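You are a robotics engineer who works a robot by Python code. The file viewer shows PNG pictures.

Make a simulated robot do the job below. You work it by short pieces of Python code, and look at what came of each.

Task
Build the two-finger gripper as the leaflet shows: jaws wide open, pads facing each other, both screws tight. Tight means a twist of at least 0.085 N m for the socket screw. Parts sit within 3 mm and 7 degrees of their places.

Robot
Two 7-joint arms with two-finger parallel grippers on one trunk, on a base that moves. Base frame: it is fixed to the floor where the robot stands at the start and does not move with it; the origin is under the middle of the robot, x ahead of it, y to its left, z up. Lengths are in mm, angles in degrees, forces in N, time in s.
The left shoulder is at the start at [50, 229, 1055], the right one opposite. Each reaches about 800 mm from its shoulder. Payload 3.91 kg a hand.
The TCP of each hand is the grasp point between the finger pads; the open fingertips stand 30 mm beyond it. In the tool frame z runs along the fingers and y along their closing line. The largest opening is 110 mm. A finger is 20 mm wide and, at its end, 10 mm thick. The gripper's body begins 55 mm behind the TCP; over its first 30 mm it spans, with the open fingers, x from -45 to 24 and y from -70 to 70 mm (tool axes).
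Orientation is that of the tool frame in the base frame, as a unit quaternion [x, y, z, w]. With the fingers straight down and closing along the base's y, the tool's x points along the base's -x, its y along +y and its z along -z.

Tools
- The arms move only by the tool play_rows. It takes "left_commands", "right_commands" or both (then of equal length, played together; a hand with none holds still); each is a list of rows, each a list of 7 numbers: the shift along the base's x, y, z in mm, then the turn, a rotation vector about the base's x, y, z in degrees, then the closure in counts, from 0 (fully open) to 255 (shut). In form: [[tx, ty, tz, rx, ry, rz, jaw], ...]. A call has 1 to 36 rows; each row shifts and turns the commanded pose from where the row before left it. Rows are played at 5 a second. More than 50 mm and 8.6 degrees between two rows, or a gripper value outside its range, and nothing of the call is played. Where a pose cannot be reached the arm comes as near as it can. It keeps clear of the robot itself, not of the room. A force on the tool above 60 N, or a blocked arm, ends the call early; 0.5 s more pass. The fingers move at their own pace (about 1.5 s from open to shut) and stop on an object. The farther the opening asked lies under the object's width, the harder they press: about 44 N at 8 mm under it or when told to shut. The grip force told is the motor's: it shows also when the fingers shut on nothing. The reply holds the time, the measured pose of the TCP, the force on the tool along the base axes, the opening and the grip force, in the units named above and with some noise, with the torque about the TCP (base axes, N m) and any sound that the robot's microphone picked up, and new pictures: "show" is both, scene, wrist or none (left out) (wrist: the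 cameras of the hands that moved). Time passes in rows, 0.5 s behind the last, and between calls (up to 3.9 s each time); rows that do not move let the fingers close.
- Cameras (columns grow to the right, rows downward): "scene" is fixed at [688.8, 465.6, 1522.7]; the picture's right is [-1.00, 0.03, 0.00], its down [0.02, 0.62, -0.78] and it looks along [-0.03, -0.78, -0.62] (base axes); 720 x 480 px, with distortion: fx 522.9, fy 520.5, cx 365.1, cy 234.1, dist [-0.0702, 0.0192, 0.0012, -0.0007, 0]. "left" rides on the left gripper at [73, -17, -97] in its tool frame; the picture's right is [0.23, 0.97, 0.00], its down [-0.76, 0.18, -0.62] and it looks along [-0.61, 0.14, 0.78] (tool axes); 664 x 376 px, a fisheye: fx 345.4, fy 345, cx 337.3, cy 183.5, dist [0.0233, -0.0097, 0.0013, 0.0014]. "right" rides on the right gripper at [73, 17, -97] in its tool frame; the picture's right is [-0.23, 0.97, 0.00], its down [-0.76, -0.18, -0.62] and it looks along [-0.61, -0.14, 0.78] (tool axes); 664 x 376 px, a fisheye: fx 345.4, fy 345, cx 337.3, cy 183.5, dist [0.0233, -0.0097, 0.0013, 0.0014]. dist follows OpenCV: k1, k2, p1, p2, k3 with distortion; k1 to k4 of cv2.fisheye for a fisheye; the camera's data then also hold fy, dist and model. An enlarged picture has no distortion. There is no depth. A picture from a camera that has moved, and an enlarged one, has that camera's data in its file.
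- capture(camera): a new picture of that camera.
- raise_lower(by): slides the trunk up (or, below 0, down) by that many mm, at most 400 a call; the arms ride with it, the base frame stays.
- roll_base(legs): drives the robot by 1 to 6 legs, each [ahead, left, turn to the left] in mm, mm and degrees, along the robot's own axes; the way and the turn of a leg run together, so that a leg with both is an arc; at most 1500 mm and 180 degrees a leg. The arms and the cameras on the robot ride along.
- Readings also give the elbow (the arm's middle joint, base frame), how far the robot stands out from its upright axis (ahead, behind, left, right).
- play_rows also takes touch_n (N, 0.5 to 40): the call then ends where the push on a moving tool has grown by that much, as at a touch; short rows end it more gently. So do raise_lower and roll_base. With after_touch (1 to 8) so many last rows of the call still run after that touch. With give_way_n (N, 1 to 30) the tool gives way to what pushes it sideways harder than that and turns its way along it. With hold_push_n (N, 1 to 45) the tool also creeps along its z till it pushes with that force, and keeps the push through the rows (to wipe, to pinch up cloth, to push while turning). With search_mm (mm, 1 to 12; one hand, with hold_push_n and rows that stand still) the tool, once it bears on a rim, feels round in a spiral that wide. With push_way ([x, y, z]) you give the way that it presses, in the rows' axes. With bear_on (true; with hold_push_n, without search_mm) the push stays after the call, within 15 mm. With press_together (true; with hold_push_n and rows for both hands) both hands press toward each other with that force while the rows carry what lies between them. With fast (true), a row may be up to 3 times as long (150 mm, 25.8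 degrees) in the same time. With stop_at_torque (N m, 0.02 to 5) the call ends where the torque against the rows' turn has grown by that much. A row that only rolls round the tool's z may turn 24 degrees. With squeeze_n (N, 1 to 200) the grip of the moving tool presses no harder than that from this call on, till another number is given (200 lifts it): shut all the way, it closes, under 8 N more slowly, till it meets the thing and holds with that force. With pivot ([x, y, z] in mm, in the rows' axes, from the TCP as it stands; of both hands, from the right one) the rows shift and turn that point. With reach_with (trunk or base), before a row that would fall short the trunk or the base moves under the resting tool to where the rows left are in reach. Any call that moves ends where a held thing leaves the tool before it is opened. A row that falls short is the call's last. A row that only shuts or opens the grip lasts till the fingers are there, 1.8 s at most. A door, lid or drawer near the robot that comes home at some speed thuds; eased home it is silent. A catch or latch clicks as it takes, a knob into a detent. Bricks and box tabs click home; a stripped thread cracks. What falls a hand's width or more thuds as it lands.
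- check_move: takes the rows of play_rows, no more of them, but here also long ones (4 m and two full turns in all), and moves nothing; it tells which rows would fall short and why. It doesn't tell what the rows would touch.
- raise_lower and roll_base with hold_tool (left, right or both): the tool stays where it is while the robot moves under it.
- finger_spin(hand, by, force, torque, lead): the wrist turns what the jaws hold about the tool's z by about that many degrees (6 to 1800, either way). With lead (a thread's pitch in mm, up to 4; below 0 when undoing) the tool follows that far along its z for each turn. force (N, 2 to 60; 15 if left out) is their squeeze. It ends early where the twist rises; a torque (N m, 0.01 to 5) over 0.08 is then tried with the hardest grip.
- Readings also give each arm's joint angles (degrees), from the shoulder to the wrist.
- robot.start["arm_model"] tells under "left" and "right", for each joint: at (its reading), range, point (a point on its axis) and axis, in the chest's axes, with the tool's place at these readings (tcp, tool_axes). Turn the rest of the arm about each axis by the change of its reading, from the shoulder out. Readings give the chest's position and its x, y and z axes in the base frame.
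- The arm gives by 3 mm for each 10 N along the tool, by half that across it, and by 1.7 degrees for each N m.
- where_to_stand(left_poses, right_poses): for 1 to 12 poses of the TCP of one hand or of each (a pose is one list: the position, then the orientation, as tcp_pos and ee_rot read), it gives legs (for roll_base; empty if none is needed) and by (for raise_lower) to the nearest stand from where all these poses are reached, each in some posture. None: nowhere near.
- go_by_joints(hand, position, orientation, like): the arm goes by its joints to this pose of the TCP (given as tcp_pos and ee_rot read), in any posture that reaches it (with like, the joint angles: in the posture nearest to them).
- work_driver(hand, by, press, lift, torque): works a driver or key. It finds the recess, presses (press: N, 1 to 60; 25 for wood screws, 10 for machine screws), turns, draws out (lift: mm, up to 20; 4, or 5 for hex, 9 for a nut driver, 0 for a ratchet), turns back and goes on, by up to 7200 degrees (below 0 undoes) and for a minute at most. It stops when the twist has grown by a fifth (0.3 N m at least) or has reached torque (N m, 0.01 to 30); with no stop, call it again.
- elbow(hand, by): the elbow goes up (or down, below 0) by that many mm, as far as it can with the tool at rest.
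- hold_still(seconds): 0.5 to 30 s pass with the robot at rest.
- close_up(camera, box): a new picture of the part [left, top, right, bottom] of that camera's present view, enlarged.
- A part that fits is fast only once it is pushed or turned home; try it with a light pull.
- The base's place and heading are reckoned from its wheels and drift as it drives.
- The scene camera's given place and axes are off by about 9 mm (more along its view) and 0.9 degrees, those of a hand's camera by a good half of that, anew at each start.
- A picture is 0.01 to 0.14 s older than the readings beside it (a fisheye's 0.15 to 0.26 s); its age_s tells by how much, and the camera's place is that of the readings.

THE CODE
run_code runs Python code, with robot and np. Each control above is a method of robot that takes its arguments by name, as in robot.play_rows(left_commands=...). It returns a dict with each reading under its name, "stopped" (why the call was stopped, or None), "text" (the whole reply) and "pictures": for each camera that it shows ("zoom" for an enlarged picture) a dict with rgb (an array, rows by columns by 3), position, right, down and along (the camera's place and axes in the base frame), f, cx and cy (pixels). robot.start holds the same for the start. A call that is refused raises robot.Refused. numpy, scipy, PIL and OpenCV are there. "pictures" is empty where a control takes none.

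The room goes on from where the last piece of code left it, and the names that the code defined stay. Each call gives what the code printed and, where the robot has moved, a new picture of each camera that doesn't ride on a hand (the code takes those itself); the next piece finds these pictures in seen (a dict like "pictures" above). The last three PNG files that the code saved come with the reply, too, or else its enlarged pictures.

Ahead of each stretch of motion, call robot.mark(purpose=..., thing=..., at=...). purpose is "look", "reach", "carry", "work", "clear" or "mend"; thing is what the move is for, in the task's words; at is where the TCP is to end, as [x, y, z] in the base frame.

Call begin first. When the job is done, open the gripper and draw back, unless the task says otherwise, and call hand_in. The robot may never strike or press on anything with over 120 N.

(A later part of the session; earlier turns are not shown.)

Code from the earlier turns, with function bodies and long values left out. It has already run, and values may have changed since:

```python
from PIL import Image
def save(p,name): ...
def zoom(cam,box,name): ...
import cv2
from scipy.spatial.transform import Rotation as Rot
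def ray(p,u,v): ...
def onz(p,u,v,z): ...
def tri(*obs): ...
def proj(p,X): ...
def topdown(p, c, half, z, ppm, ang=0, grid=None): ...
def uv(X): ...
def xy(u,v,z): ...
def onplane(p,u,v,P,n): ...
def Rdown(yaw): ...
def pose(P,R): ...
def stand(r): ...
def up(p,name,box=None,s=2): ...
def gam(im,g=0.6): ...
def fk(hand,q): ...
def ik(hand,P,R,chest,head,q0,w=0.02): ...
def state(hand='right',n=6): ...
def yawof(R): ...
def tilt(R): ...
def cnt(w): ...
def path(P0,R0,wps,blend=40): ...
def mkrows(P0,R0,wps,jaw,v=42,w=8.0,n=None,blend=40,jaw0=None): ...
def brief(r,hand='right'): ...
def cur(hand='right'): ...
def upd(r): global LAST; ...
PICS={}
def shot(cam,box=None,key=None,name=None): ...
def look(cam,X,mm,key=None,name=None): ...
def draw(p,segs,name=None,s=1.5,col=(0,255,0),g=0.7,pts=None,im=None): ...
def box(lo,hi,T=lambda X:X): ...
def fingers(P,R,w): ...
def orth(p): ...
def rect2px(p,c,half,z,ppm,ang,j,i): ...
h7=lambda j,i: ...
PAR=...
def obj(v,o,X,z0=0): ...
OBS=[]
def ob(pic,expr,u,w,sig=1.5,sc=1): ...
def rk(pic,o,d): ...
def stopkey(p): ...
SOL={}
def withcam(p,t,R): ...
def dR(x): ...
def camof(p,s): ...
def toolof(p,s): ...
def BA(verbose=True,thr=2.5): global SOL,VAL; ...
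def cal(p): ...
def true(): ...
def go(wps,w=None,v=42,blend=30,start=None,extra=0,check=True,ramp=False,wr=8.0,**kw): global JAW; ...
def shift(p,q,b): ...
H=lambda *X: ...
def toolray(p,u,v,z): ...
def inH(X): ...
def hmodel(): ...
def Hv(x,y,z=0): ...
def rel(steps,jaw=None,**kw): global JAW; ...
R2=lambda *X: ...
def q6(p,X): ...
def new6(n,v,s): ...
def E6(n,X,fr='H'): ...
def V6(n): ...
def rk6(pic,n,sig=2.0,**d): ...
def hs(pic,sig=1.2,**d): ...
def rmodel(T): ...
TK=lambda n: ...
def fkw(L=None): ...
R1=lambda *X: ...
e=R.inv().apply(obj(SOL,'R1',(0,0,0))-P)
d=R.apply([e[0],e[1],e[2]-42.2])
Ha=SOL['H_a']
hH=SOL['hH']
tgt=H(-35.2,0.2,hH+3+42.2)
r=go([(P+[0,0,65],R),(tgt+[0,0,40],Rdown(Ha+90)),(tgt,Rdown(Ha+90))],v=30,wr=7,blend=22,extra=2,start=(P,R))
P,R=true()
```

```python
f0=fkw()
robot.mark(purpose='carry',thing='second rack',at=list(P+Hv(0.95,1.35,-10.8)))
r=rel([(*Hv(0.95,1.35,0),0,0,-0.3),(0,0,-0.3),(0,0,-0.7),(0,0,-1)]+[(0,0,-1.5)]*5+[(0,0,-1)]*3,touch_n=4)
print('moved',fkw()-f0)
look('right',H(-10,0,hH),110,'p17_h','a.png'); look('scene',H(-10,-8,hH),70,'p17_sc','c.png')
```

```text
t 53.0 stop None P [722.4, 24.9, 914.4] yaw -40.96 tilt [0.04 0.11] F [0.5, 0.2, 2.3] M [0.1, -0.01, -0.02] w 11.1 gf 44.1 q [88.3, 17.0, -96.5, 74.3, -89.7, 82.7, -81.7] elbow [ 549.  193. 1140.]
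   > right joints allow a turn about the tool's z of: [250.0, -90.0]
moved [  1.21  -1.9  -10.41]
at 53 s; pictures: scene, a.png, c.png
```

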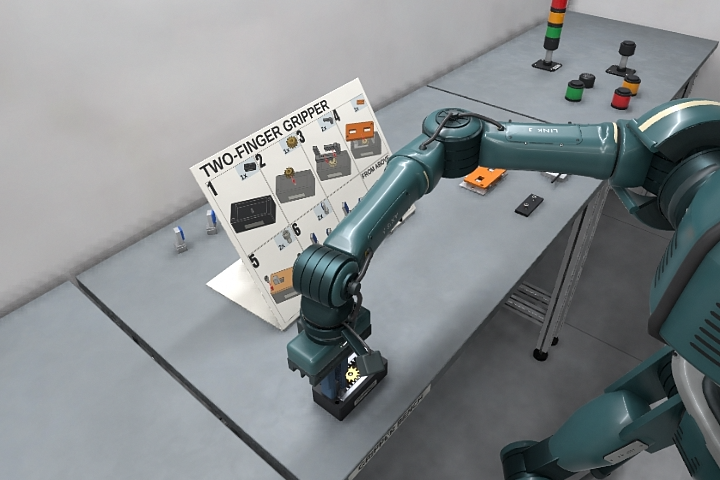

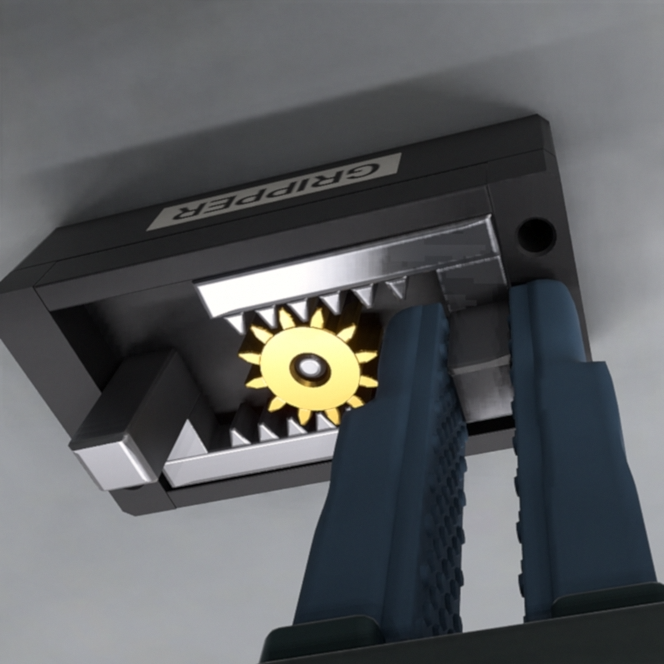

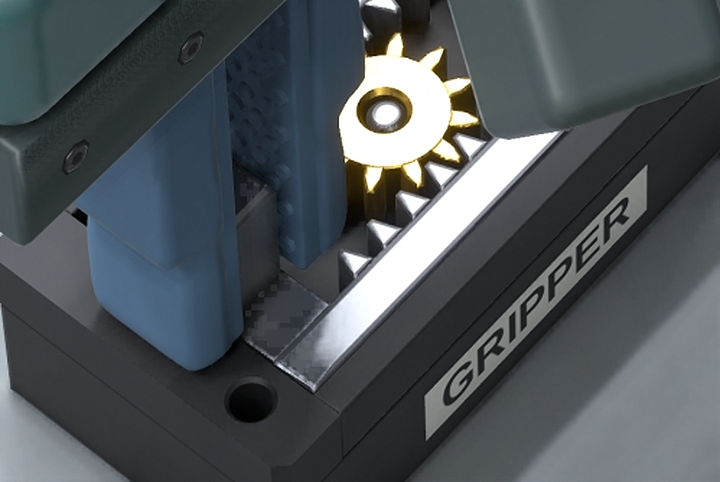

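```python
P,R=true()
C=lambda x,y,z=0:obj(SOL,'C',(x,y,z),SOL['C_z']); yc=SOL['C_a']
robot.mark(purpose='clear',thing='second rack',at=list(P+[0,0,35]))
r=rel([(0,0,0.5,0,0,0,cnt(24)),(0,0,0)])
robot.mark(purpose='reach',thing='cover',at=list(C(0,0,24)))
P=P+[0,0,0.5]
rows=mkrows(P,R,[(P+[0,0,55],R),(C(0,0,85),Rdown(yc)),(C(0,0,24),Rdown(yc))],cnt(72),v=42,blend=25)
for i in range(3): rows[i][6]=cnt(24)
rows+=[[0,0,0,0,0,0,cnt(72)]]*2; JAW=cnt(72)
print(len(rows),robot.check_move(right_commands=rows)['text'])
r=upd(robot.play_rows(right_commands=rows)); brief(r)
look('scene',H(0,0,hH+5),85,'p18_h','a.png'); look('right',C(0,0,0),130,'p18_r','b.png'); look('scene',C(0,0,0),100,'p18_sc','c.png')
```

```text
t 53.9 stop None P [721.6, 24.9, 912.8] yaw -40.96 tilt [0.04 0.11] F [-0.8, -0.9, 0.5] M [0.0, -0.01, 0.02] w 11.1 gf 44.1 q [88.1, 17.0, -96.6, 74.4, -89.8, 82.6, -81.7] elbow [ 555.  192. 1142.]
   > right joints allow a turn about the tool's z of: [250.0, -90.0]
23 every row is in reach
t 58.6 stop None P [380.1, -562.2, 892.6] yaw -131.33 tilt [0.06 0.15] F [0.7, 0.4, 1.9] M [0.0, 0.04, -0.03] w 72.5 gf 0.1 q [97.9, 117.0, -107.7, 92.8, -94.1, 79.6, -72.3] elbow [ 366. -244. 1136.]
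   > right joints allow a turn about the tool's z of: [240.0, -100.0]
at 59 s; pictures: scene, a.png, b.png, c.png
```

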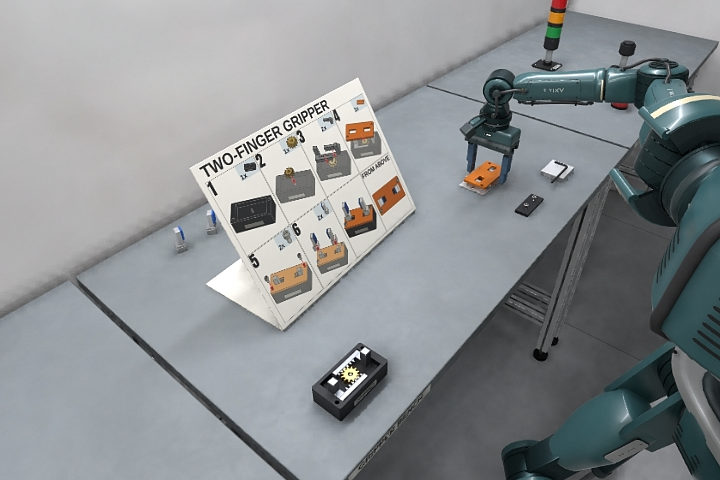

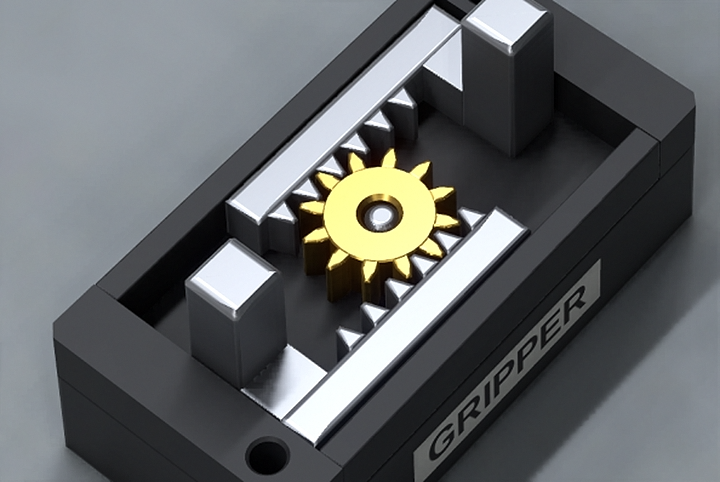

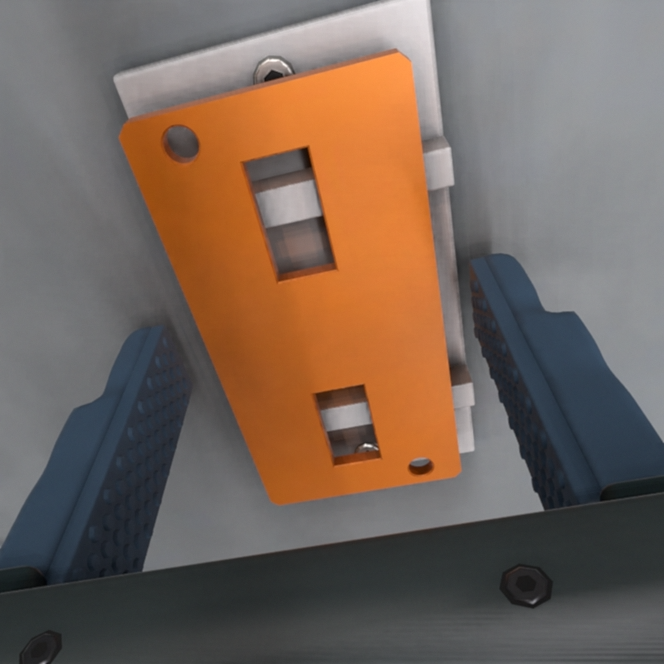

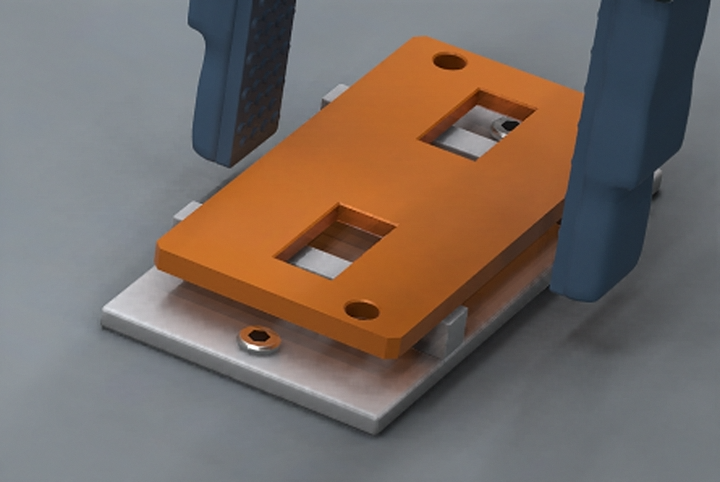

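```python
PAR.update(ct=(5,1))
for e,a in [('C(-hx,-hy)',(181,143)),('C(hx,hy)',(420,465)),('C(-so,-sy)',(241,160)),('C(-so,sy)',(310,146)),('C(-si,sy)',(338,269)),('C(-si,-sy)',(277,283)),('C(si,-sy)',(315,393)),('C(si,sy)',(365,384)),('C(so,sy)',(382,458)),('C(so,-sy)',(334,466)),('F(1,1)',(470,258)),('F(1,-1)',(165,325))]: ob('p18_r',e,*a,1.3)
for e,a in [('C(hx,hy)',(449,61)),('C(-hx,-hy)',(362,309)),('C(so,sy)',(479,89)),('C(so,-sy)',(539,108)),('C(si,-sy)',(478,160)),('C(si,sy)',(416,139)),('C(-si,sy)',(339,202)),('C(-si,-sy)',(399,225)),('C(-so,-sy)',(334,281)),('C(-so,sy)',(274,257)),('F(1,1)',(231,168)),('F(-1,1)',(278,129)),('F(1,-1)',(550,289)),('C(-Hx,-Hy+2)',(385,337)),('C(-Hx,-Hy+2,-ct)',(384,359)),('C(-Hx,Hy-2)',(157,249)),('C(-Hx,Hy-2,-ct)',(156,269))]: ob('p18_sc',e,*a,1.5)
new6('k3',(35.3,0,21.5,0,0,0),(2,2,0.3,2,0.2,0.2)); new6('k4',(-35.3,0,21.5,180,0,0),(2,2,0.6,2,0.5,0.5))
hs('p18_h',hLF=(267,456),LB=(116,301),sLB=(97,285),RF=(637,128),sRF=(660,142))
rk6('p18_h','k3',fb=(227,202),ff=(259,221),pb=(434,5),top=(507,16),mm=(512,158))
rk6('p18_h','k4',fb=(528,231),ff=(497,206),pb=(315,447),top=(232,273))
BA(False)
print(V6('k3'),V6('k4'),{k:round(float(SOL[k]),2) for k in('ct','C_z','so','si','sy','hx','hy','C_a','H_a')})
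P,R=true(); e=R.inv().apply(C(0,0,-SOL['ct'])-P); print(P,yawof(R),tilt(R),'cover underside in tool',e)
```

```text
off p12_h H(-Hx+2,-Hy,0) [3.4  0.16]
  off p16_h H(Hx-2,-Hy,hH) [-3.46  0.16]
  off p18_r C(si,-sy) [-3.53  0.25]
  off p18_sc C(-Hx,Hy-2) [ 4.05 -0.59]
[34.39  0.38 21.47 -0.13  0.01  0.  ] [-35.6    0.92  21.55 179.55  -0.11   0.07] {'ct': 5.0, 'C_z': 18.68, 'so': 42.29, 'si': 15.91, 'sy': 6.93, 'hx': 48.03, 'hy': 16.99, 'C_a': -131.29, 'H_a': -131.19}
[ 380.38 -561.81  892.28] -131.30659572217556 [-0.02  0.09] cover underside in tool [ 1.55  1.09 28.34]
at 59 s; pictures: none, as the robot has not moved
```

```python
d=R.apply([e[0],e[1],0.2])
robot.mark(purpose='reach',thing='cover',at=list(P+d))
r=rel([(*d,0,0,0,cnt(63)),(0,0,0,0,0,0,255),(0,0,0,0,0,0,255),(0,0,0,0,0,0,255)])
P=P+d
look('right',C(0,0,0),120,'p19_r','b.png')
Pc=P.copy(); Rc=R
```

```text
t 59.7 stop None P [381.3, -561.9, 892.5] yaw -131.33 tilt [0.06 0.15] F [1.0, 0.5, 0.1] M [0.03, -0.01, -0.05] w 54.8 gf 43.3 q [97.8, 116.6, -107.7, 92.5, -94.0, 79.6, -72.1] elbow [ 371. -244. 1139.]
   > right joints allow a turn about the tool's z of: [240.0, -100.0]
at 60 s; pictures: scene, b.png
```

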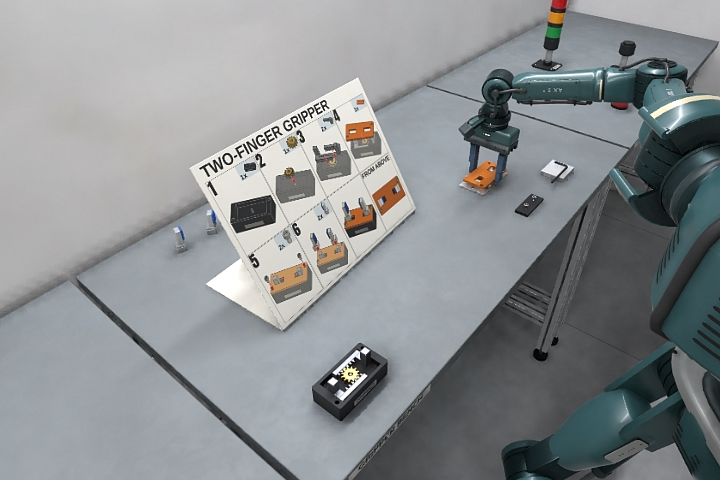

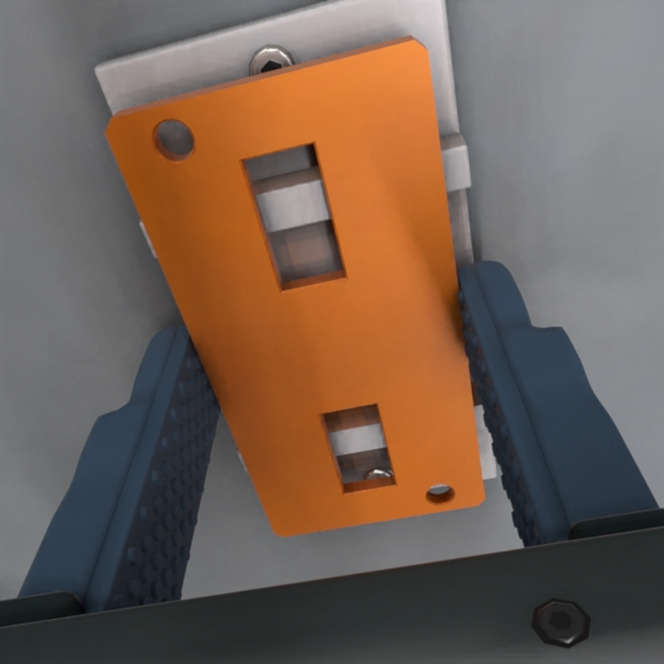

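```python
Ha=SOL['H_a']; hH=SOL['hH']
tgt=H(-0.3,0.4,51.5+4.5+28.2)
robot.mark(purpose='carry',thing='cover',at=list(tgt))
r=go([(P+[0,0,45],R),(xy(590,250,955),Rdown(Ha)),(tgt+[0,0,18],Rdown(Ha)),(tgt,Rdown(Ha))],v=32,blend=22,extra=2,start=(P,R))
if not r['stopped']:
    p=look('right',H(0,0,hH+15),135,'p20_r'); Image.fromarray(gam(p['rgb'],0.7)).save('a.png')
    p=look('scene',H(0,0,hH+12),105,'p20_sc'); Image.fromarray(gam(p['rgb'],0.7)).save('c.png')
```

```text
t 65.1 stop None P [702.4, -0.2, 935.6] yaw -131.33 tilt [0.06 0.15] F [0.1, -0.2, -0.3] M [0.0, 0.0, 0.02] w 54.8 gf 43.7 q [92.2, 23.3, -99.0, 83.5, -87.0, 82.2, 10.8] elbow [ 566.  162. 1162.]
   > right joints allow a turn about the tool's z of: [160.0, -180.0]
at 65 s; pictures: scene, a.png, c.png
```

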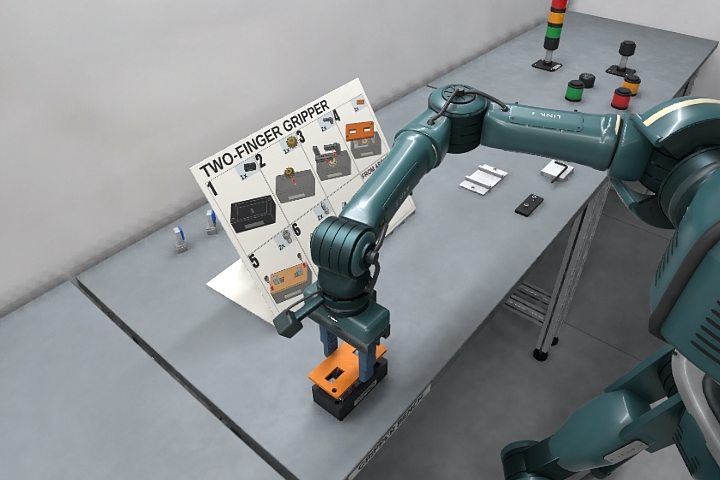

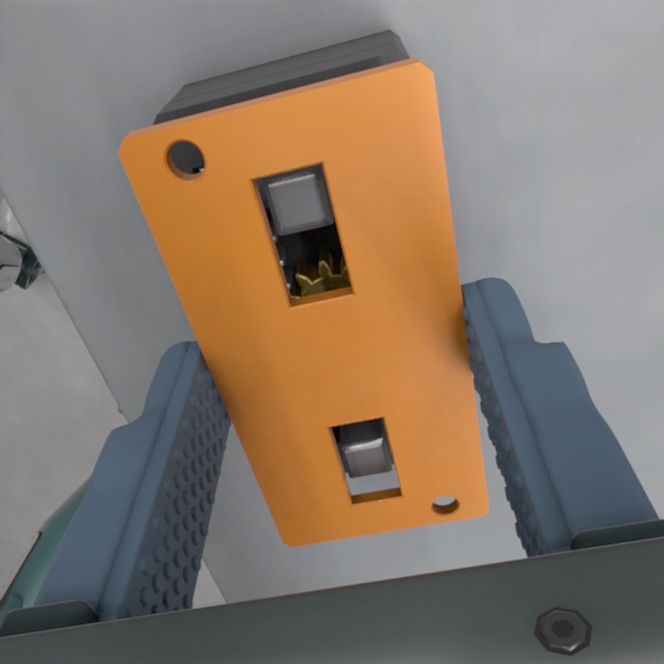

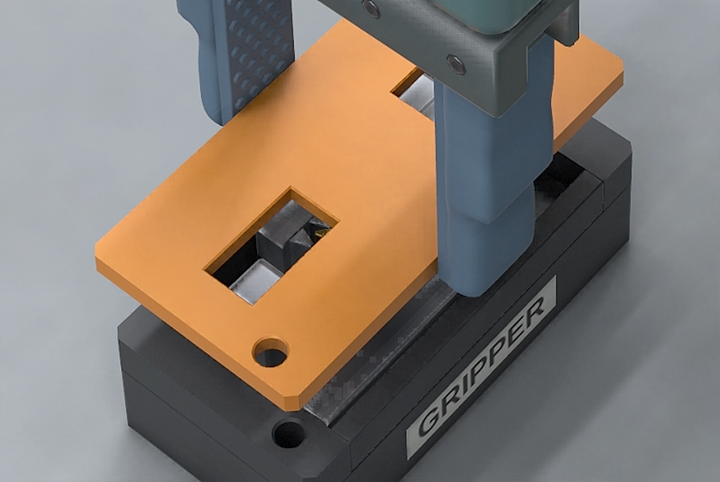

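```python
CE=dict(hLF='(-hx,-hy,0)',hRB='(hx,hy,0)',LoF='(-so,-sy,0)',LoB='(-so,sy,0)',LiB='(-si,sy,0)',LiF='(-si,-sy,0)',RiF='(si,-sy,0)',RiB='(si,sy,0)',RoB='(so,sy,0)',RoF='(so,-sy,0)',cLF='(-Hx,-Hy+2,0)',cLF0='(-Hx,-Hy+2,-ct)',cRF='(Hx-2,-Hy,0)')
def cv6(pic,n,sig=1.3,**d):
    for k,a in d.items(): ob(pic,E6(n,CE[k]),*a,sig)
new6('c1',(0,0,61,0,0,0),(6,6,4,2,1,1))
cv6('p20_r','c1',hLF=(186,160),hRB=(445,504),LoF=(252,179),LoB=(323,162),LiB=(354,293),LiF=(290,308),RiF=(329,427),RiB=(385,417),RoB=(402,496),RoF=(352,504))
rk6('p20_r','k4',1.5,top=(299,203)); rk6('p20_r','k3',2,top=(367,458))
ob('p20_r','H(-Hx,Hy-2,0)',388,30); ob('p20_r','H(-Hx,-Hy+2,0)',187,84)
ob('p20_r','F(1,1)',462,285); ob('p20_sc','F(1,1)',222,126,2); ob('p20_sc','F(-1,1)',294,60,2)
cv6('p20_sc','c1',hLF=(270,351),LoB=(202,270),LiB=(291,185),LiF=(341,221),LoF=(252,306),RiB=(389,93),cLF=(283,397),cLF0=(284,412),cRF=(622,71))
hs('p20_sc',hLF=(289,433),sLF=(350,440),sRF=(603,180),RF=(586,168))
BA(False)
print(V6('c1'),V6('k3'),V6('k4'))
P,R=true(); print(inH(P),yawof(R)-SOL['H_a'],tilt(R))
```

```text
off p12_h H(-Hx+2,-Hy,0) [3.5  0.08]
  off p16_h H(Hx-2,-Hy,hH) [-3.55  0.27]
  off p18_r C(si,-sy) [-3.3   0.22]
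  off p18_sc C(-Hx,Hy-2) [ 3.99 -0.47]
  off p20_sc F(1,1) [10.44  4.33]
  off p20_sc F(-1,1) [-0.53 14.47]
[-2.06  1.76 60.43 -0.07 -0.26  0.48] [34.43  0.45 21.4  -0.12  0.   -0.01] [-35.45   1.05  21.39 179.48  -0.15   0.07]
[-2.91  1.97 85.7 ] -0.11086797521605263 [-0.04  0.06]
at 65 s; pictures: none, as the robot has not moved
```

```python
OBS[:]=[o for o in OBS if not (o[0]=='p20_sc' and o[5][0]=='F')]
BA(False,thr=5); c1=V6('c1'); print(c1)
P,R=true(); f0=fkw()
dz=c1[2]-5-(SOL['hH']+2.6)
robot.mark(purpose='carry',thing='cover',at=list(P+Hv(-c1[0],0.15-c1[1],-dz)))
r=rel([Hv(-c1[0]*0.6,(0.15-c1[1])*0.6,-0.7),Hv(-c1[0]*0.4,(0.15-c1[1])*0.4,-1.3),(0,0,-1.5),(0,0,-1.5),(0,0,-2)]+[(0,0,-(dz-9)/4)]*4+[(0,0,-2),(0,0,0),(0,0,0)],touch_n=5)
print('moved',fkw()-f0)
p=look('right',H(0,0,hH+5),135,'p21_r'); Image.fromarray(gam(p['rgb'],0.7)).save('a.png')
p=look('scene',H(0,0,hH+5),95,'p21_sc'); Image.fromarray(gam(p['rgb'],0.7)).save('c.png')
```

```text
[-2.17  1.65 60.47 -0.07 -0.04  0.26]
t 67.7 stop None P [699.6, -3.7, 914.2] yaw -131.33 tilt [0.06 0.15] F [-0.2, 0.2, -0.3] M [-0.04, -0.01, 0.02] w 54.8 gf 43.9 q [90.3, 23.6, -100.0, 83.9, -88.7, 80.2, 11.1] elbow [ 566.  158. 1153.]
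   > right joints allow a turn about the tool's z of: [160.0, -180.0]
moved [ -2.34  -2.16 -20.71]
at 68 s; pictures: scene, a.png, c.png
```

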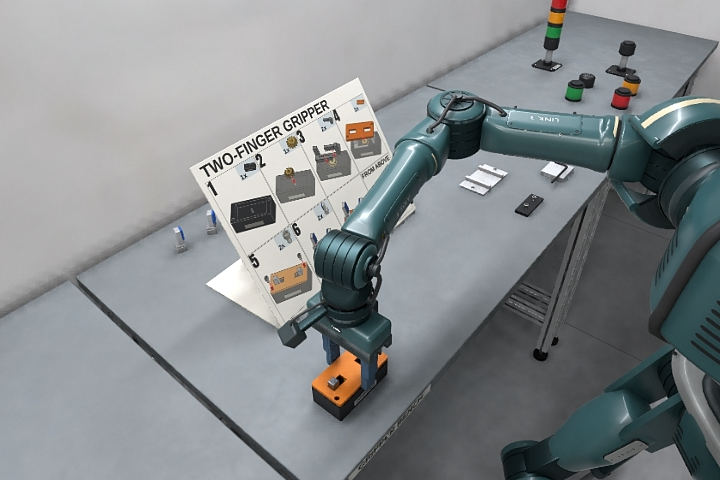

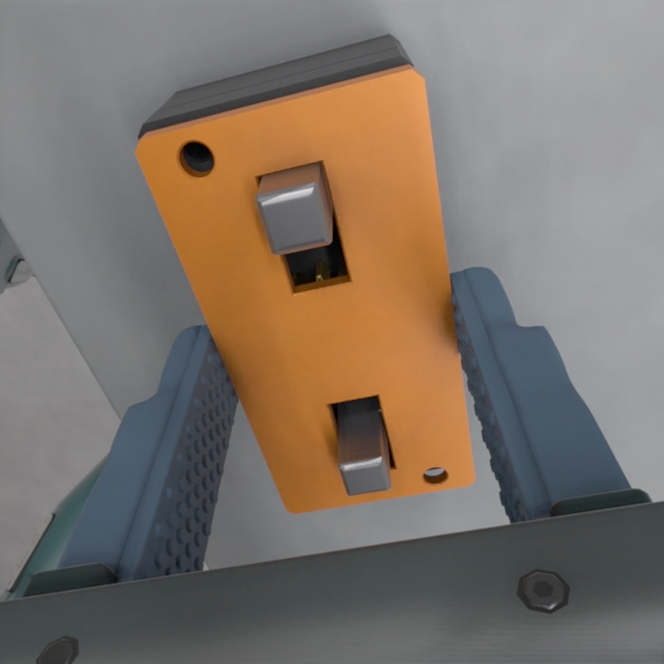

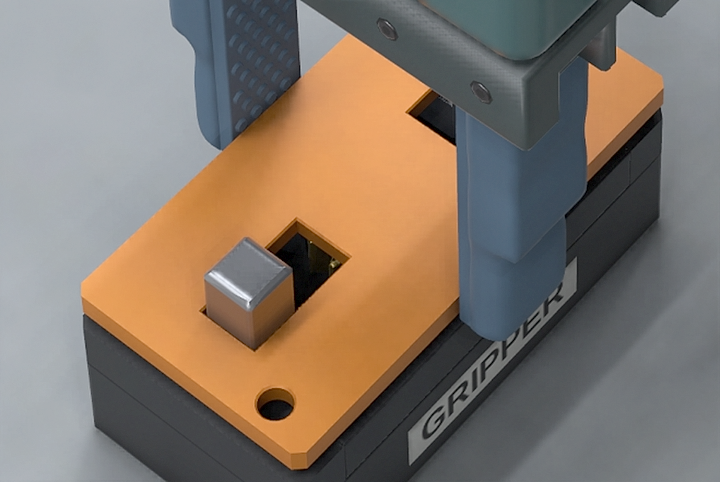

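```python
new6('c2',(0,0,39.5,0,0,0),(3,3,2,1,0.5,0.5))
cv6('p21_r','c2',hLF=(197,159),hRB=(435,475),LoF=(256,177),LoB=(323,160),LiB=(352,281),LiF=(292,294),RiF=(328,404),RiB=(379,395),RoB=(397,468))
ob('p21_r','H(-Hx,Hy-2,0)',388,34); ob('p21_r','H(-Hx,-Hy+2,0)',177,92); ob('p21_r','H(-Hx,-Hy+2,hH)',143,124,2); ob('p21_r','F(1,1)',450,274)
cv6('p21_sc','c2',hLF=(276,404),LoB=(199,310),LiB=(297,216),LiF=(352,256),LoF=(254,351),RiB=(405,112),cLF=(289,453),cLF0=(290,469),cRF=(663,87))
ob('p21_sc','H(px,-Hy,hH)',630,152); ob('p21_sc','H(-Hx,Hy-2,0)',95,427); ob('p21_sc','H(-Hx,Hy-2,hH)',83,316,2); ob('p21_sc','H(Hx-2,-Hy,0)',659,217)
BA(False,thr=3.2)
print(V6('c2'),SOL['hH'])
P,R=true(); print(inH(P),yawof(R)-SOL['H_a'],tilt(R))
def cmodel(T):
    s=SOL; L=box((-s['Hx'],-s['Hy'],-s['ct']),(s['Hx'],s['Hy'],0),T)[1:2]+box((s['si'],-s['sy'],0),(s['so'],s['sy'],0),T)[:1]+box((-s['so'],-s['sy'],0),(-s['si'],s['sy'],0),T)[:1]
    t=np.linspace(0,2*np.pi,30)
    for k in (1,-1): L.append(T(np.c_[k*s['hx']+3.5*np.cos(t),k*s['hy']+3.5*np.sin(t),t*0]))
    return L
im=draw(cal('p21_sc'),cmodel(TK('c2')),None,s=1.7); draw(cal('p21_sc'),hmodel()[6:],'a.png',s=1.7,col=(255,0,0),im=im)
```

```text
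off p21_sc H(-Hx,Hy-2,hH) [ 1.39 12.42]
[ 1.29  1.14 39.15 -0.08 -0.2   0.2 ] 31.495225805663956
[ 0.81  1.23 63.45] -0.12798357947869476 [-0.03  0.03]
at 68 s; pictures: a.png
```

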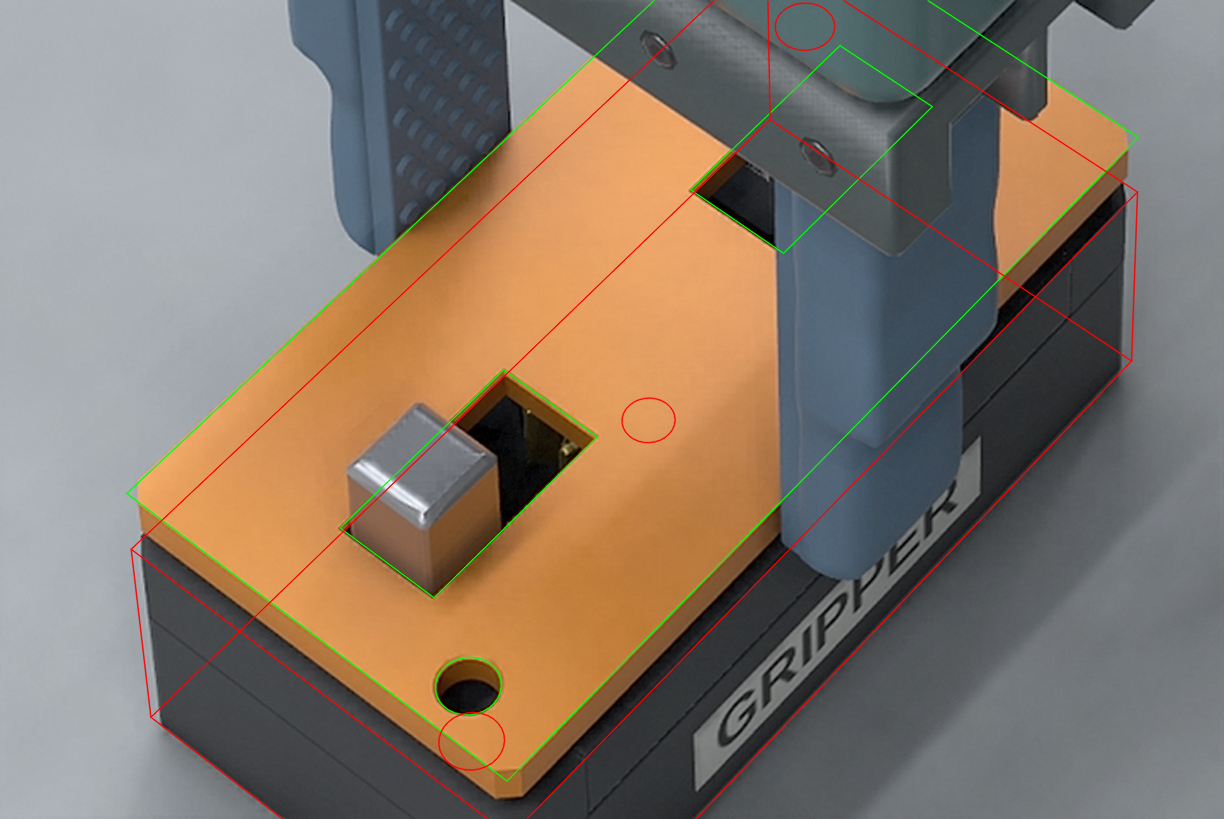

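```python
OBS[:]=[o for o in OBS if not (o[0]=='p21_sc' and o[5]=='H(-Hx,Hy-2,hH)')]
def toH(d): return Rot.from_euler('z',-SOL['H_a'],degrees=True).apply(d)
f0=fkw()
r=rel([Hv(-1.25,-1.1,-0.6),(0,0,0),(0,0,0)])
print('moved',toH(fkw()-f0))
p=shot('scene',None); 
p=look('right',H(0,0,hH+5),135,'p22_r'); Image.fromarray(gam(p['rgb'],0.7)).save('a.png')
p=look('scene',H(0,0,hH+5),95,'p22_sc'); Image.fromarray(gam(p['rgb'],0.7)).save('c.png')
print(shift(PICS['p21_sc'],PICS['p22_sc'],[230,370,330,440]))
def mv(pa,pb,X,half=28):
    # shift of the patch round world point X between two scene pictures, in px of pa
    a=cal(pa); b=cal(pb); ca=proj(a,X)[0]; cb=proj(b,X)[0]; s=b['f']/a['f']
    g=lambda p:cv2.cvtColor(np.asarray(p['rgb']).astype('uint8'),cv2.COLOR_RGB2GRAY).astype('float32')
    A=cv2.getRectSubPix(g(a),(2*half,2*half),tuple(map(float,ca))); m=25
    M=np.array([[s,0,cb[0]-s*(half+m-0.5)],[0,s,cb[1]-s*(half+m-0.5)]]); B=cv2.warpAffine(g(b),M,(2*(half+m),2*(half+m)),flags=cv2.INTER_CUBIC|cv2.WARP_INVERSE_MAP)
    R_=cv2.matchTemplate(B,A,cv2.TM_CCOEFF_NORMED); _,mx,_,(j,i)=cv2.minMaxLoc(R_)
    sub=lambda l,c,r:0.5*(l-r)/(l-2*c+r)
    return ca,np.array([j-m+sub(*R_[i,j-1:j+2]),i-m+sub(*R_[i-1:i+2,j])]),mx
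X=H(*q6(V6('c2'),(-48,-17,0))); ca,d,mx=mv('p21_sc','p22_sc',X); dz=(fkw()-f0)[2]
print(d,mx,'shift in H',toH(onz(cal('p21_sc'),*(ca+d),X[2]+dz)-X))
```

```text
t 68.6 stop None P [698.6, -0.8, 912.9] yaw -131.33 tilt [0.06 0.15] F [-0.5, 0.0, -0.8] M [-0.02, -0.01, 0.0] w 54.8 gf 43.9 q [90.2, 23.3, -100.0, 83.7, -88.7, 80.2, 11.3] elbow [ 565.  161. 1154.]
   > right joints allow a turn about the tool's z of: [160.0, -180.0]
moved [-1.22 -1.29 -0.76]
(array([ 6.57, 12.24], dtype=float32), 0.9943221327719816)
[ 1.4  11.42] 0.9903659224510193 shift in H [-1.23 -1.41 -0.76]
at 69 s; pictures: scene, a.png, c.png
```

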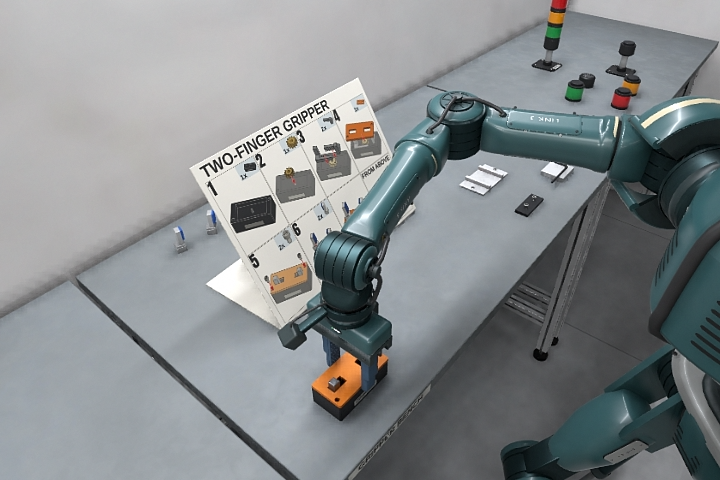

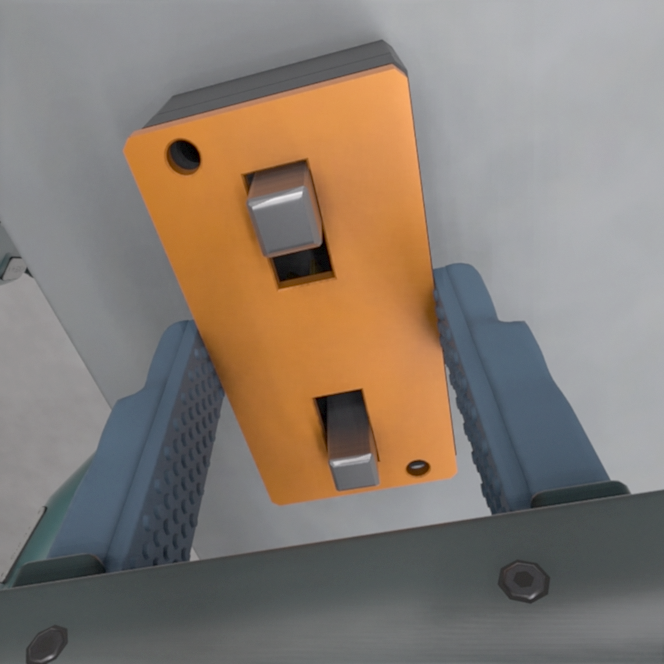

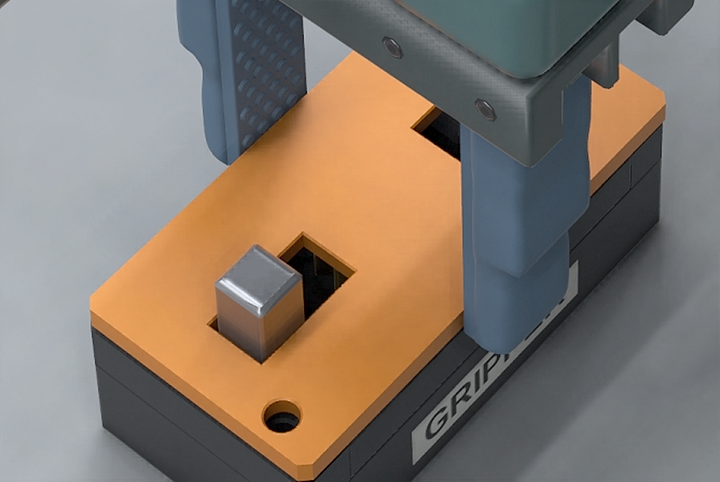

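```python
f0=fkw()
r=rel([Hv(0,0.15,-0.7)]+[(0,0,-0.7)]*5,touch_n=3)
print('moved',toH(fkw()-f0))
P,R=true()
robot.mark(purpose='clear',thing='cover',at=list(P))
r=rel([(0,0,0,0,0,0,cnt(66))]*2)
if r['right_gripper_width']<60: r=rel([(0,0,0)])
p=look('right',H(0,0,hH+5),135,'p23_r'); Image.fromarray(gam(p['rgb'],0.7)).save('a.png')
p=look('scene',H(0,0,hH+5),95,'p23_sc'); Image.fromarray(gam(p['rgb'],0.7)).save('b.png')
p=look('right',H(-48,-17,hH+5),25,'p23_hole'); Image.fromarray(gam(p['rgb'],0.5)).save('c.png')
```

```text
t 70.0 stop stopped in row 5 (right hand): the force on the tool changed by as much as was asked; the commanded pose now lies on the row's line, as far along as the tool got P [698.5, -0.7, 912.6] yaw -131.33 tilt [0.06 0.15] F [0.2, 0.1, -0.6] M [-0.03, 0.01, -0.03] w 54.8 gf 44.0 q [90.2, 23.3, -100.0, 83.8, -88.8, 80.2, 11.3] elbow [ 565.  159. 1152.]
   > right joints allow a turn about the tool's z of: [160.0, -180.0]
   > stopped in row 5 (right hand): the force on the tool changed by as much as was asked; the commanded pose now lies on the row's line, as far along as the tool got
moved [ 0.06 -0.29  0.08]
t 70.8 stop None P [698.5, -0.7, 912.5] yaw -131.33 tilt [0.06 0.15] F [-0.6, -0.3, 0.9] M [0.02, -0.03, 0.0] w 66.2 gf 0.1 q [90.1, 23.3, -100.0, 83.8, -88.8, 80.2, 11.4] elbow [ 565.  159. 1152.]
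   > right joints allow a turn about the tool's z of: [160.0, -180.0]
at 71 s; pictures: scene, a.png, b.png, c.png
```

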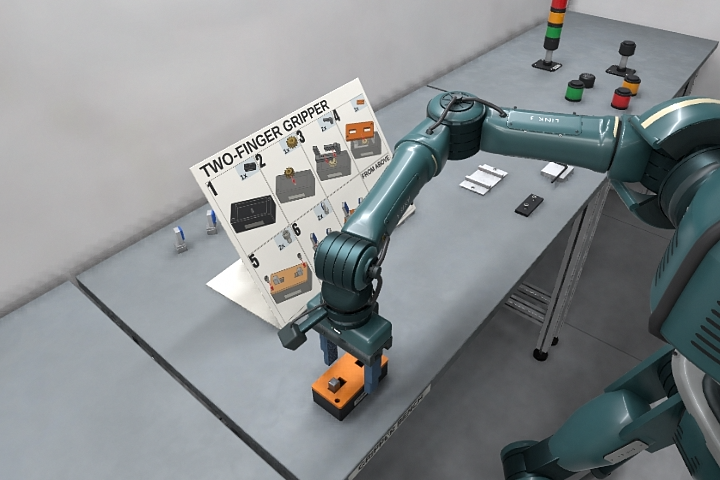

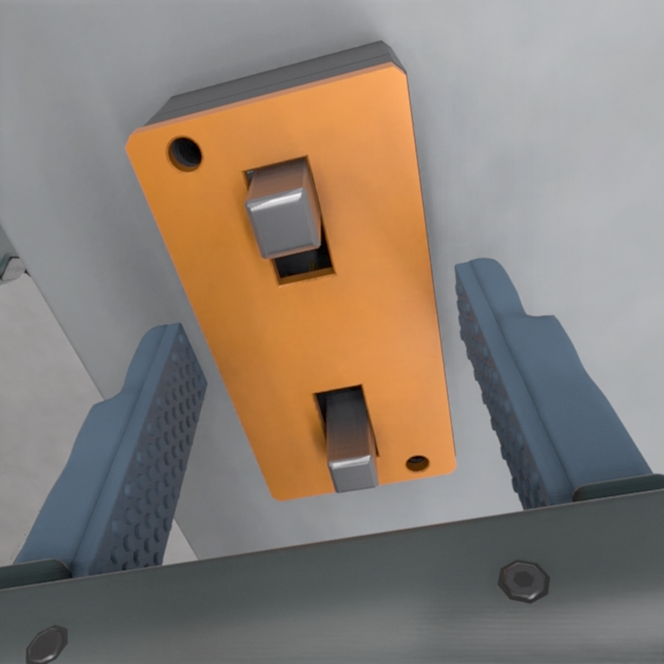

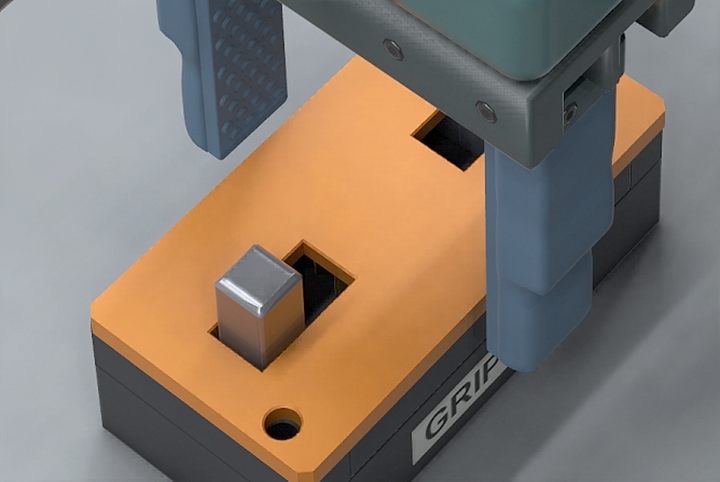

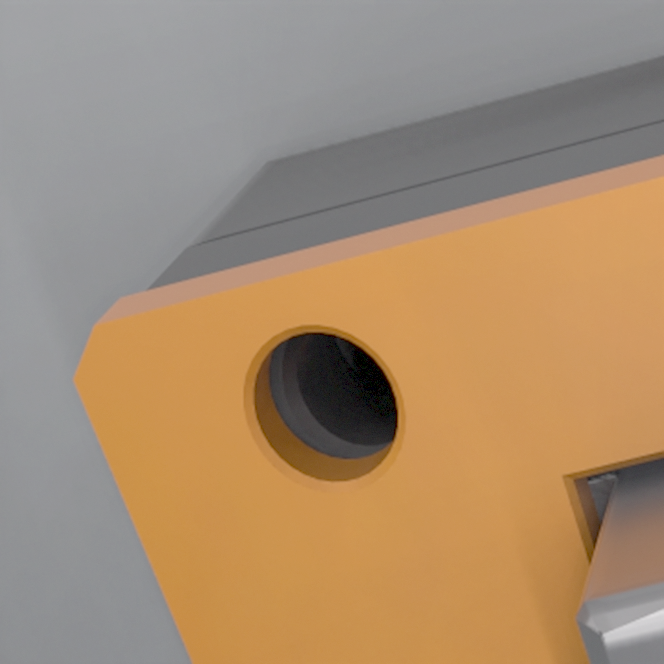

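```python
new6('c3',(0,0,36.5,0,0,0),(3,3,0.3,1,0.05,0.05))
cv6('p23_r','c3',hLF=(185,154),hRB=(417,464),LoF=(242,171),LoB=(309,155),LiB=(336,274),LiF=(277,286),RiF=(314,393),RiB=(363,385),RoB=(380,456))
cv6('p23_hole','c3',3,hLF=(325,403),LoF=(563,475),cLF=(96,324),cLF0=(120,297))
ob('p23_hole','H(-Hx,-Hy+2,0)',268,162,3); ob('p23_hole','H(-Hx,-Hy+2,hH-pd)',195,245,3)
ob('p23_r','H(-Hx,Hy-2,0)',381,40); ob('p23_r','H(-Hx,-Hy+2,0)',172,96); ob('p23_r','F(1,1)',455,264); ob('p23_r','F(1,-1)',181,323)
cv6('p23_sc','c3',hLF=(282,424),LoB=(206,329),LiB=(303,238),LiF=(357,278),LoF=(261,371),RiB=(410,134),RiF=(464,171),cLF=(295,472),cRF=(665,110))
ob('p23_sc','H(px,-Hy,hH-pd)',630,189); ob('p23_sc','H(-Hx,Hy-2,0)',102,427); ob('p23_sc','H(Hx-2,-Hy,0)',659,220);ob('p23_sc','F(1,1)',221,160,2);ob('p23_sc','F(-1,1)',286,98,2)
BA(False,thr=3.0)
print(V6('c3'),{k:round(float(SOL[k]),2) for k in('hH','Hx','Hy','hx','hy','ct')})
t=np.linspace(0,2*np.pi,40); circ=lambda c,r_,z:np.array([H(c[0]+r_*np.cos(a),c[1]+r_*np.sin(a),z) for a in t])
hc=q6(V6('c3'),(-SOL['hx'],-SOL['hy'],0)); hH=SOL['hH']
im=draw(cal('p23_hole'),[circ(hc,3.7,hc[2]),circ(hc,3.3,hc[2]-5)],None,s=1.5,g=0.5)
draw(cal('p23_hole'),[circ((-SOL['hx'],-SOL['hy']),3.6,hH),circ((-SOL['hx'],-SOL['hy']),3.0,hH-0.6)]+hmodel()[6:12],'a.png',s=1.5,col=(255,0,0),im=im)
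p=look('right',H(48,17,hH+5),28,'p23_hole2'); hc=q6(V6('c3'),(SOL['hx'],SOL['hy'],0))
im=draw(cal(p),[circ(hc,3.7,hc[2])],None,s=1.2,g=0.4); draw(cal(p),[circ((SOL['hx'],SOL['hy']),3.6,hH)],'b.png',s=1.2,col=(255,0,0),im=im)
p=look('scene',H(-48,-17,hH+2),22,'p23_hole3'); Image.fromarray(gam(p['rgb'],0.5)).save('c.png')
```

```text
off p12_h H(-Hx+2,-Hy,0) [4.1  0.07]
  off p16_h H(Hx-2,-Hy,hH) [-3.86  0.34]
[-0.41 -0.65 36.7  -0.02  0.01 -0.  ] {'hH': 31.29, 'Hx': 53.96, 'Hy': 27.81, 'hx': 48.07, 'hy': 16.98, 'ct': 4.88}
at 71 s; pictures: a.png, b.png, c.png
```

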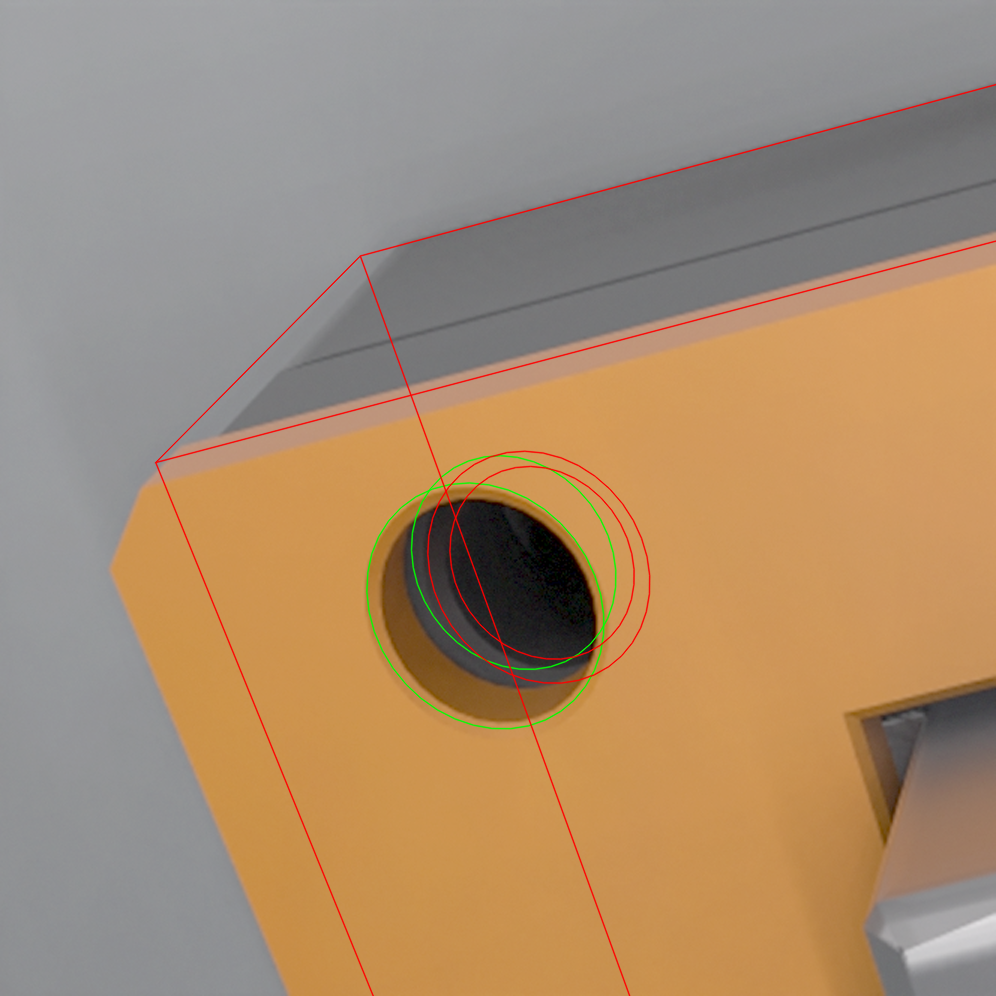

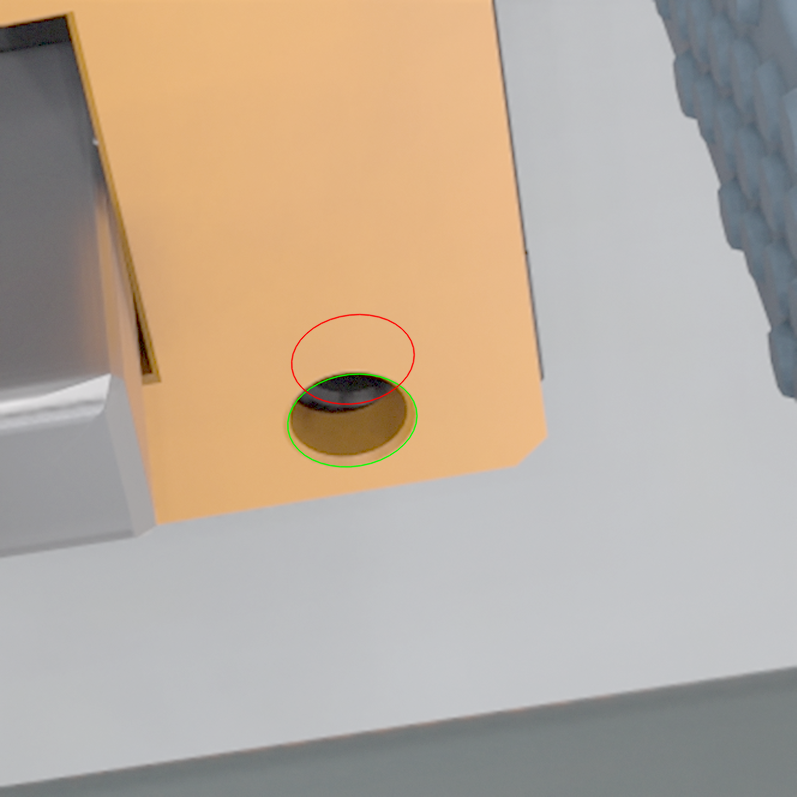

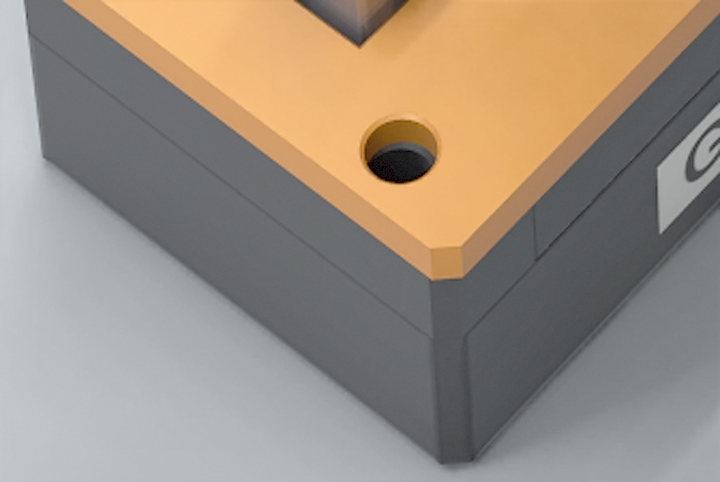

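```python
def rectpts(x0,x1,y0,y1,n=60):
    t=np.linspace(0,1,n); return np.r_[np.c_[x0+(x1-x0)*t,t*0+y0],np.c_[x0+(x1-x0)*t,t*0+y1],np.c_[t*0+x0,y0+(y1-y0)*t],np.c_[t*0+x1,y0+(y1-y0)*t]]
def clear(yaw,screw,post,w,th=11):
    a=np.radians(yaw-SOL['H_a']); Rm=np.array([[np.cos(a),-np.sin(a)],[np.sin(a),np.cos(a)]])
    F=np.r_[rectpts(-10,10,w/2,w/2+th),rectpts(-10,10,-w/2-th,-w/2)]@Rm.T+screw
    d=np.abs(F-post)-6; return (np.linalg.norm(np.maximum(d,0),axis=1)+np.minimum(d.max(1),0)).min()
for y in range(-120,-35,5): print(y,[round(clear(y,np.array(s),np.array(p),w),1) for s,p in (((-48,-17),(-35.2,0.3)),((48,17),(34.4,0.3))) for w in (9.1,14)])
```

```text
-120 [np.float64(-1.0), np.float64(-1.0), np.float64(-0.4), np.float64(-0.4)]
-115 [np.float64(-0.2), np.float64(-0.2), np.float64(0.3), np.float64(0.3)]
-110 [np.float64(0.4), np.float64(0.4), np.float64(1.0), np.float64(1.0)]
-105 [np.float64(1.1), np.float64(1.1), np.float64(1.5), np.float64(1.7)]
-100 [np.float64(1.7), np.float64(1.9), np.float64(2.0), np.float64(2.7)]
-95 [np.float64(2.2), np.float64(2.9), np.float64(2.5), np.float64(3.7)]
-90 [np.float64(2.6), np.float64(3.9), np.float64(3.1), np.float64(4.7)]
-85 [np.float64(3.3), np.float64(4.9), np.float64(4.0), np.float64(5.7)]
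-80 [np.float64(4.1), np.float64(6.0), np.float64(4.9), np.float64(6.8)]
-75 [np.float64(5.0), np.float64(6.9), np.float64(4.9), np.float64(6.3)]
-70 [np.float64(4.7), np.float64(5.9), np.float64(4.1), np.float64(5.3)]
-65 [np.float64(4.0), np.float64(5.0), np.float64(3.4), np.float64(4.4)]
-60 [np.float64(3.3), np.float64(4.1), np.float64(2.7), np.float64(3.5)]
-55 [np.float64(2.7), np.float64(3.3), np.float64(2.2), np.float64(2.7)]
-50 [np.float64(2.2), np.float64(2.5), np.float64(1.7), np.float64(1.9)]
-45 [np.float64(1.7), np.float64(1.8), np.float64(1.2), np.float64(1.2)]
-40 [np.float64(1.0), np.float64(0.9), np.float64(0.4), np.float64(0.3)]
at 71 s; pictures: none, as the robot has not moved
```

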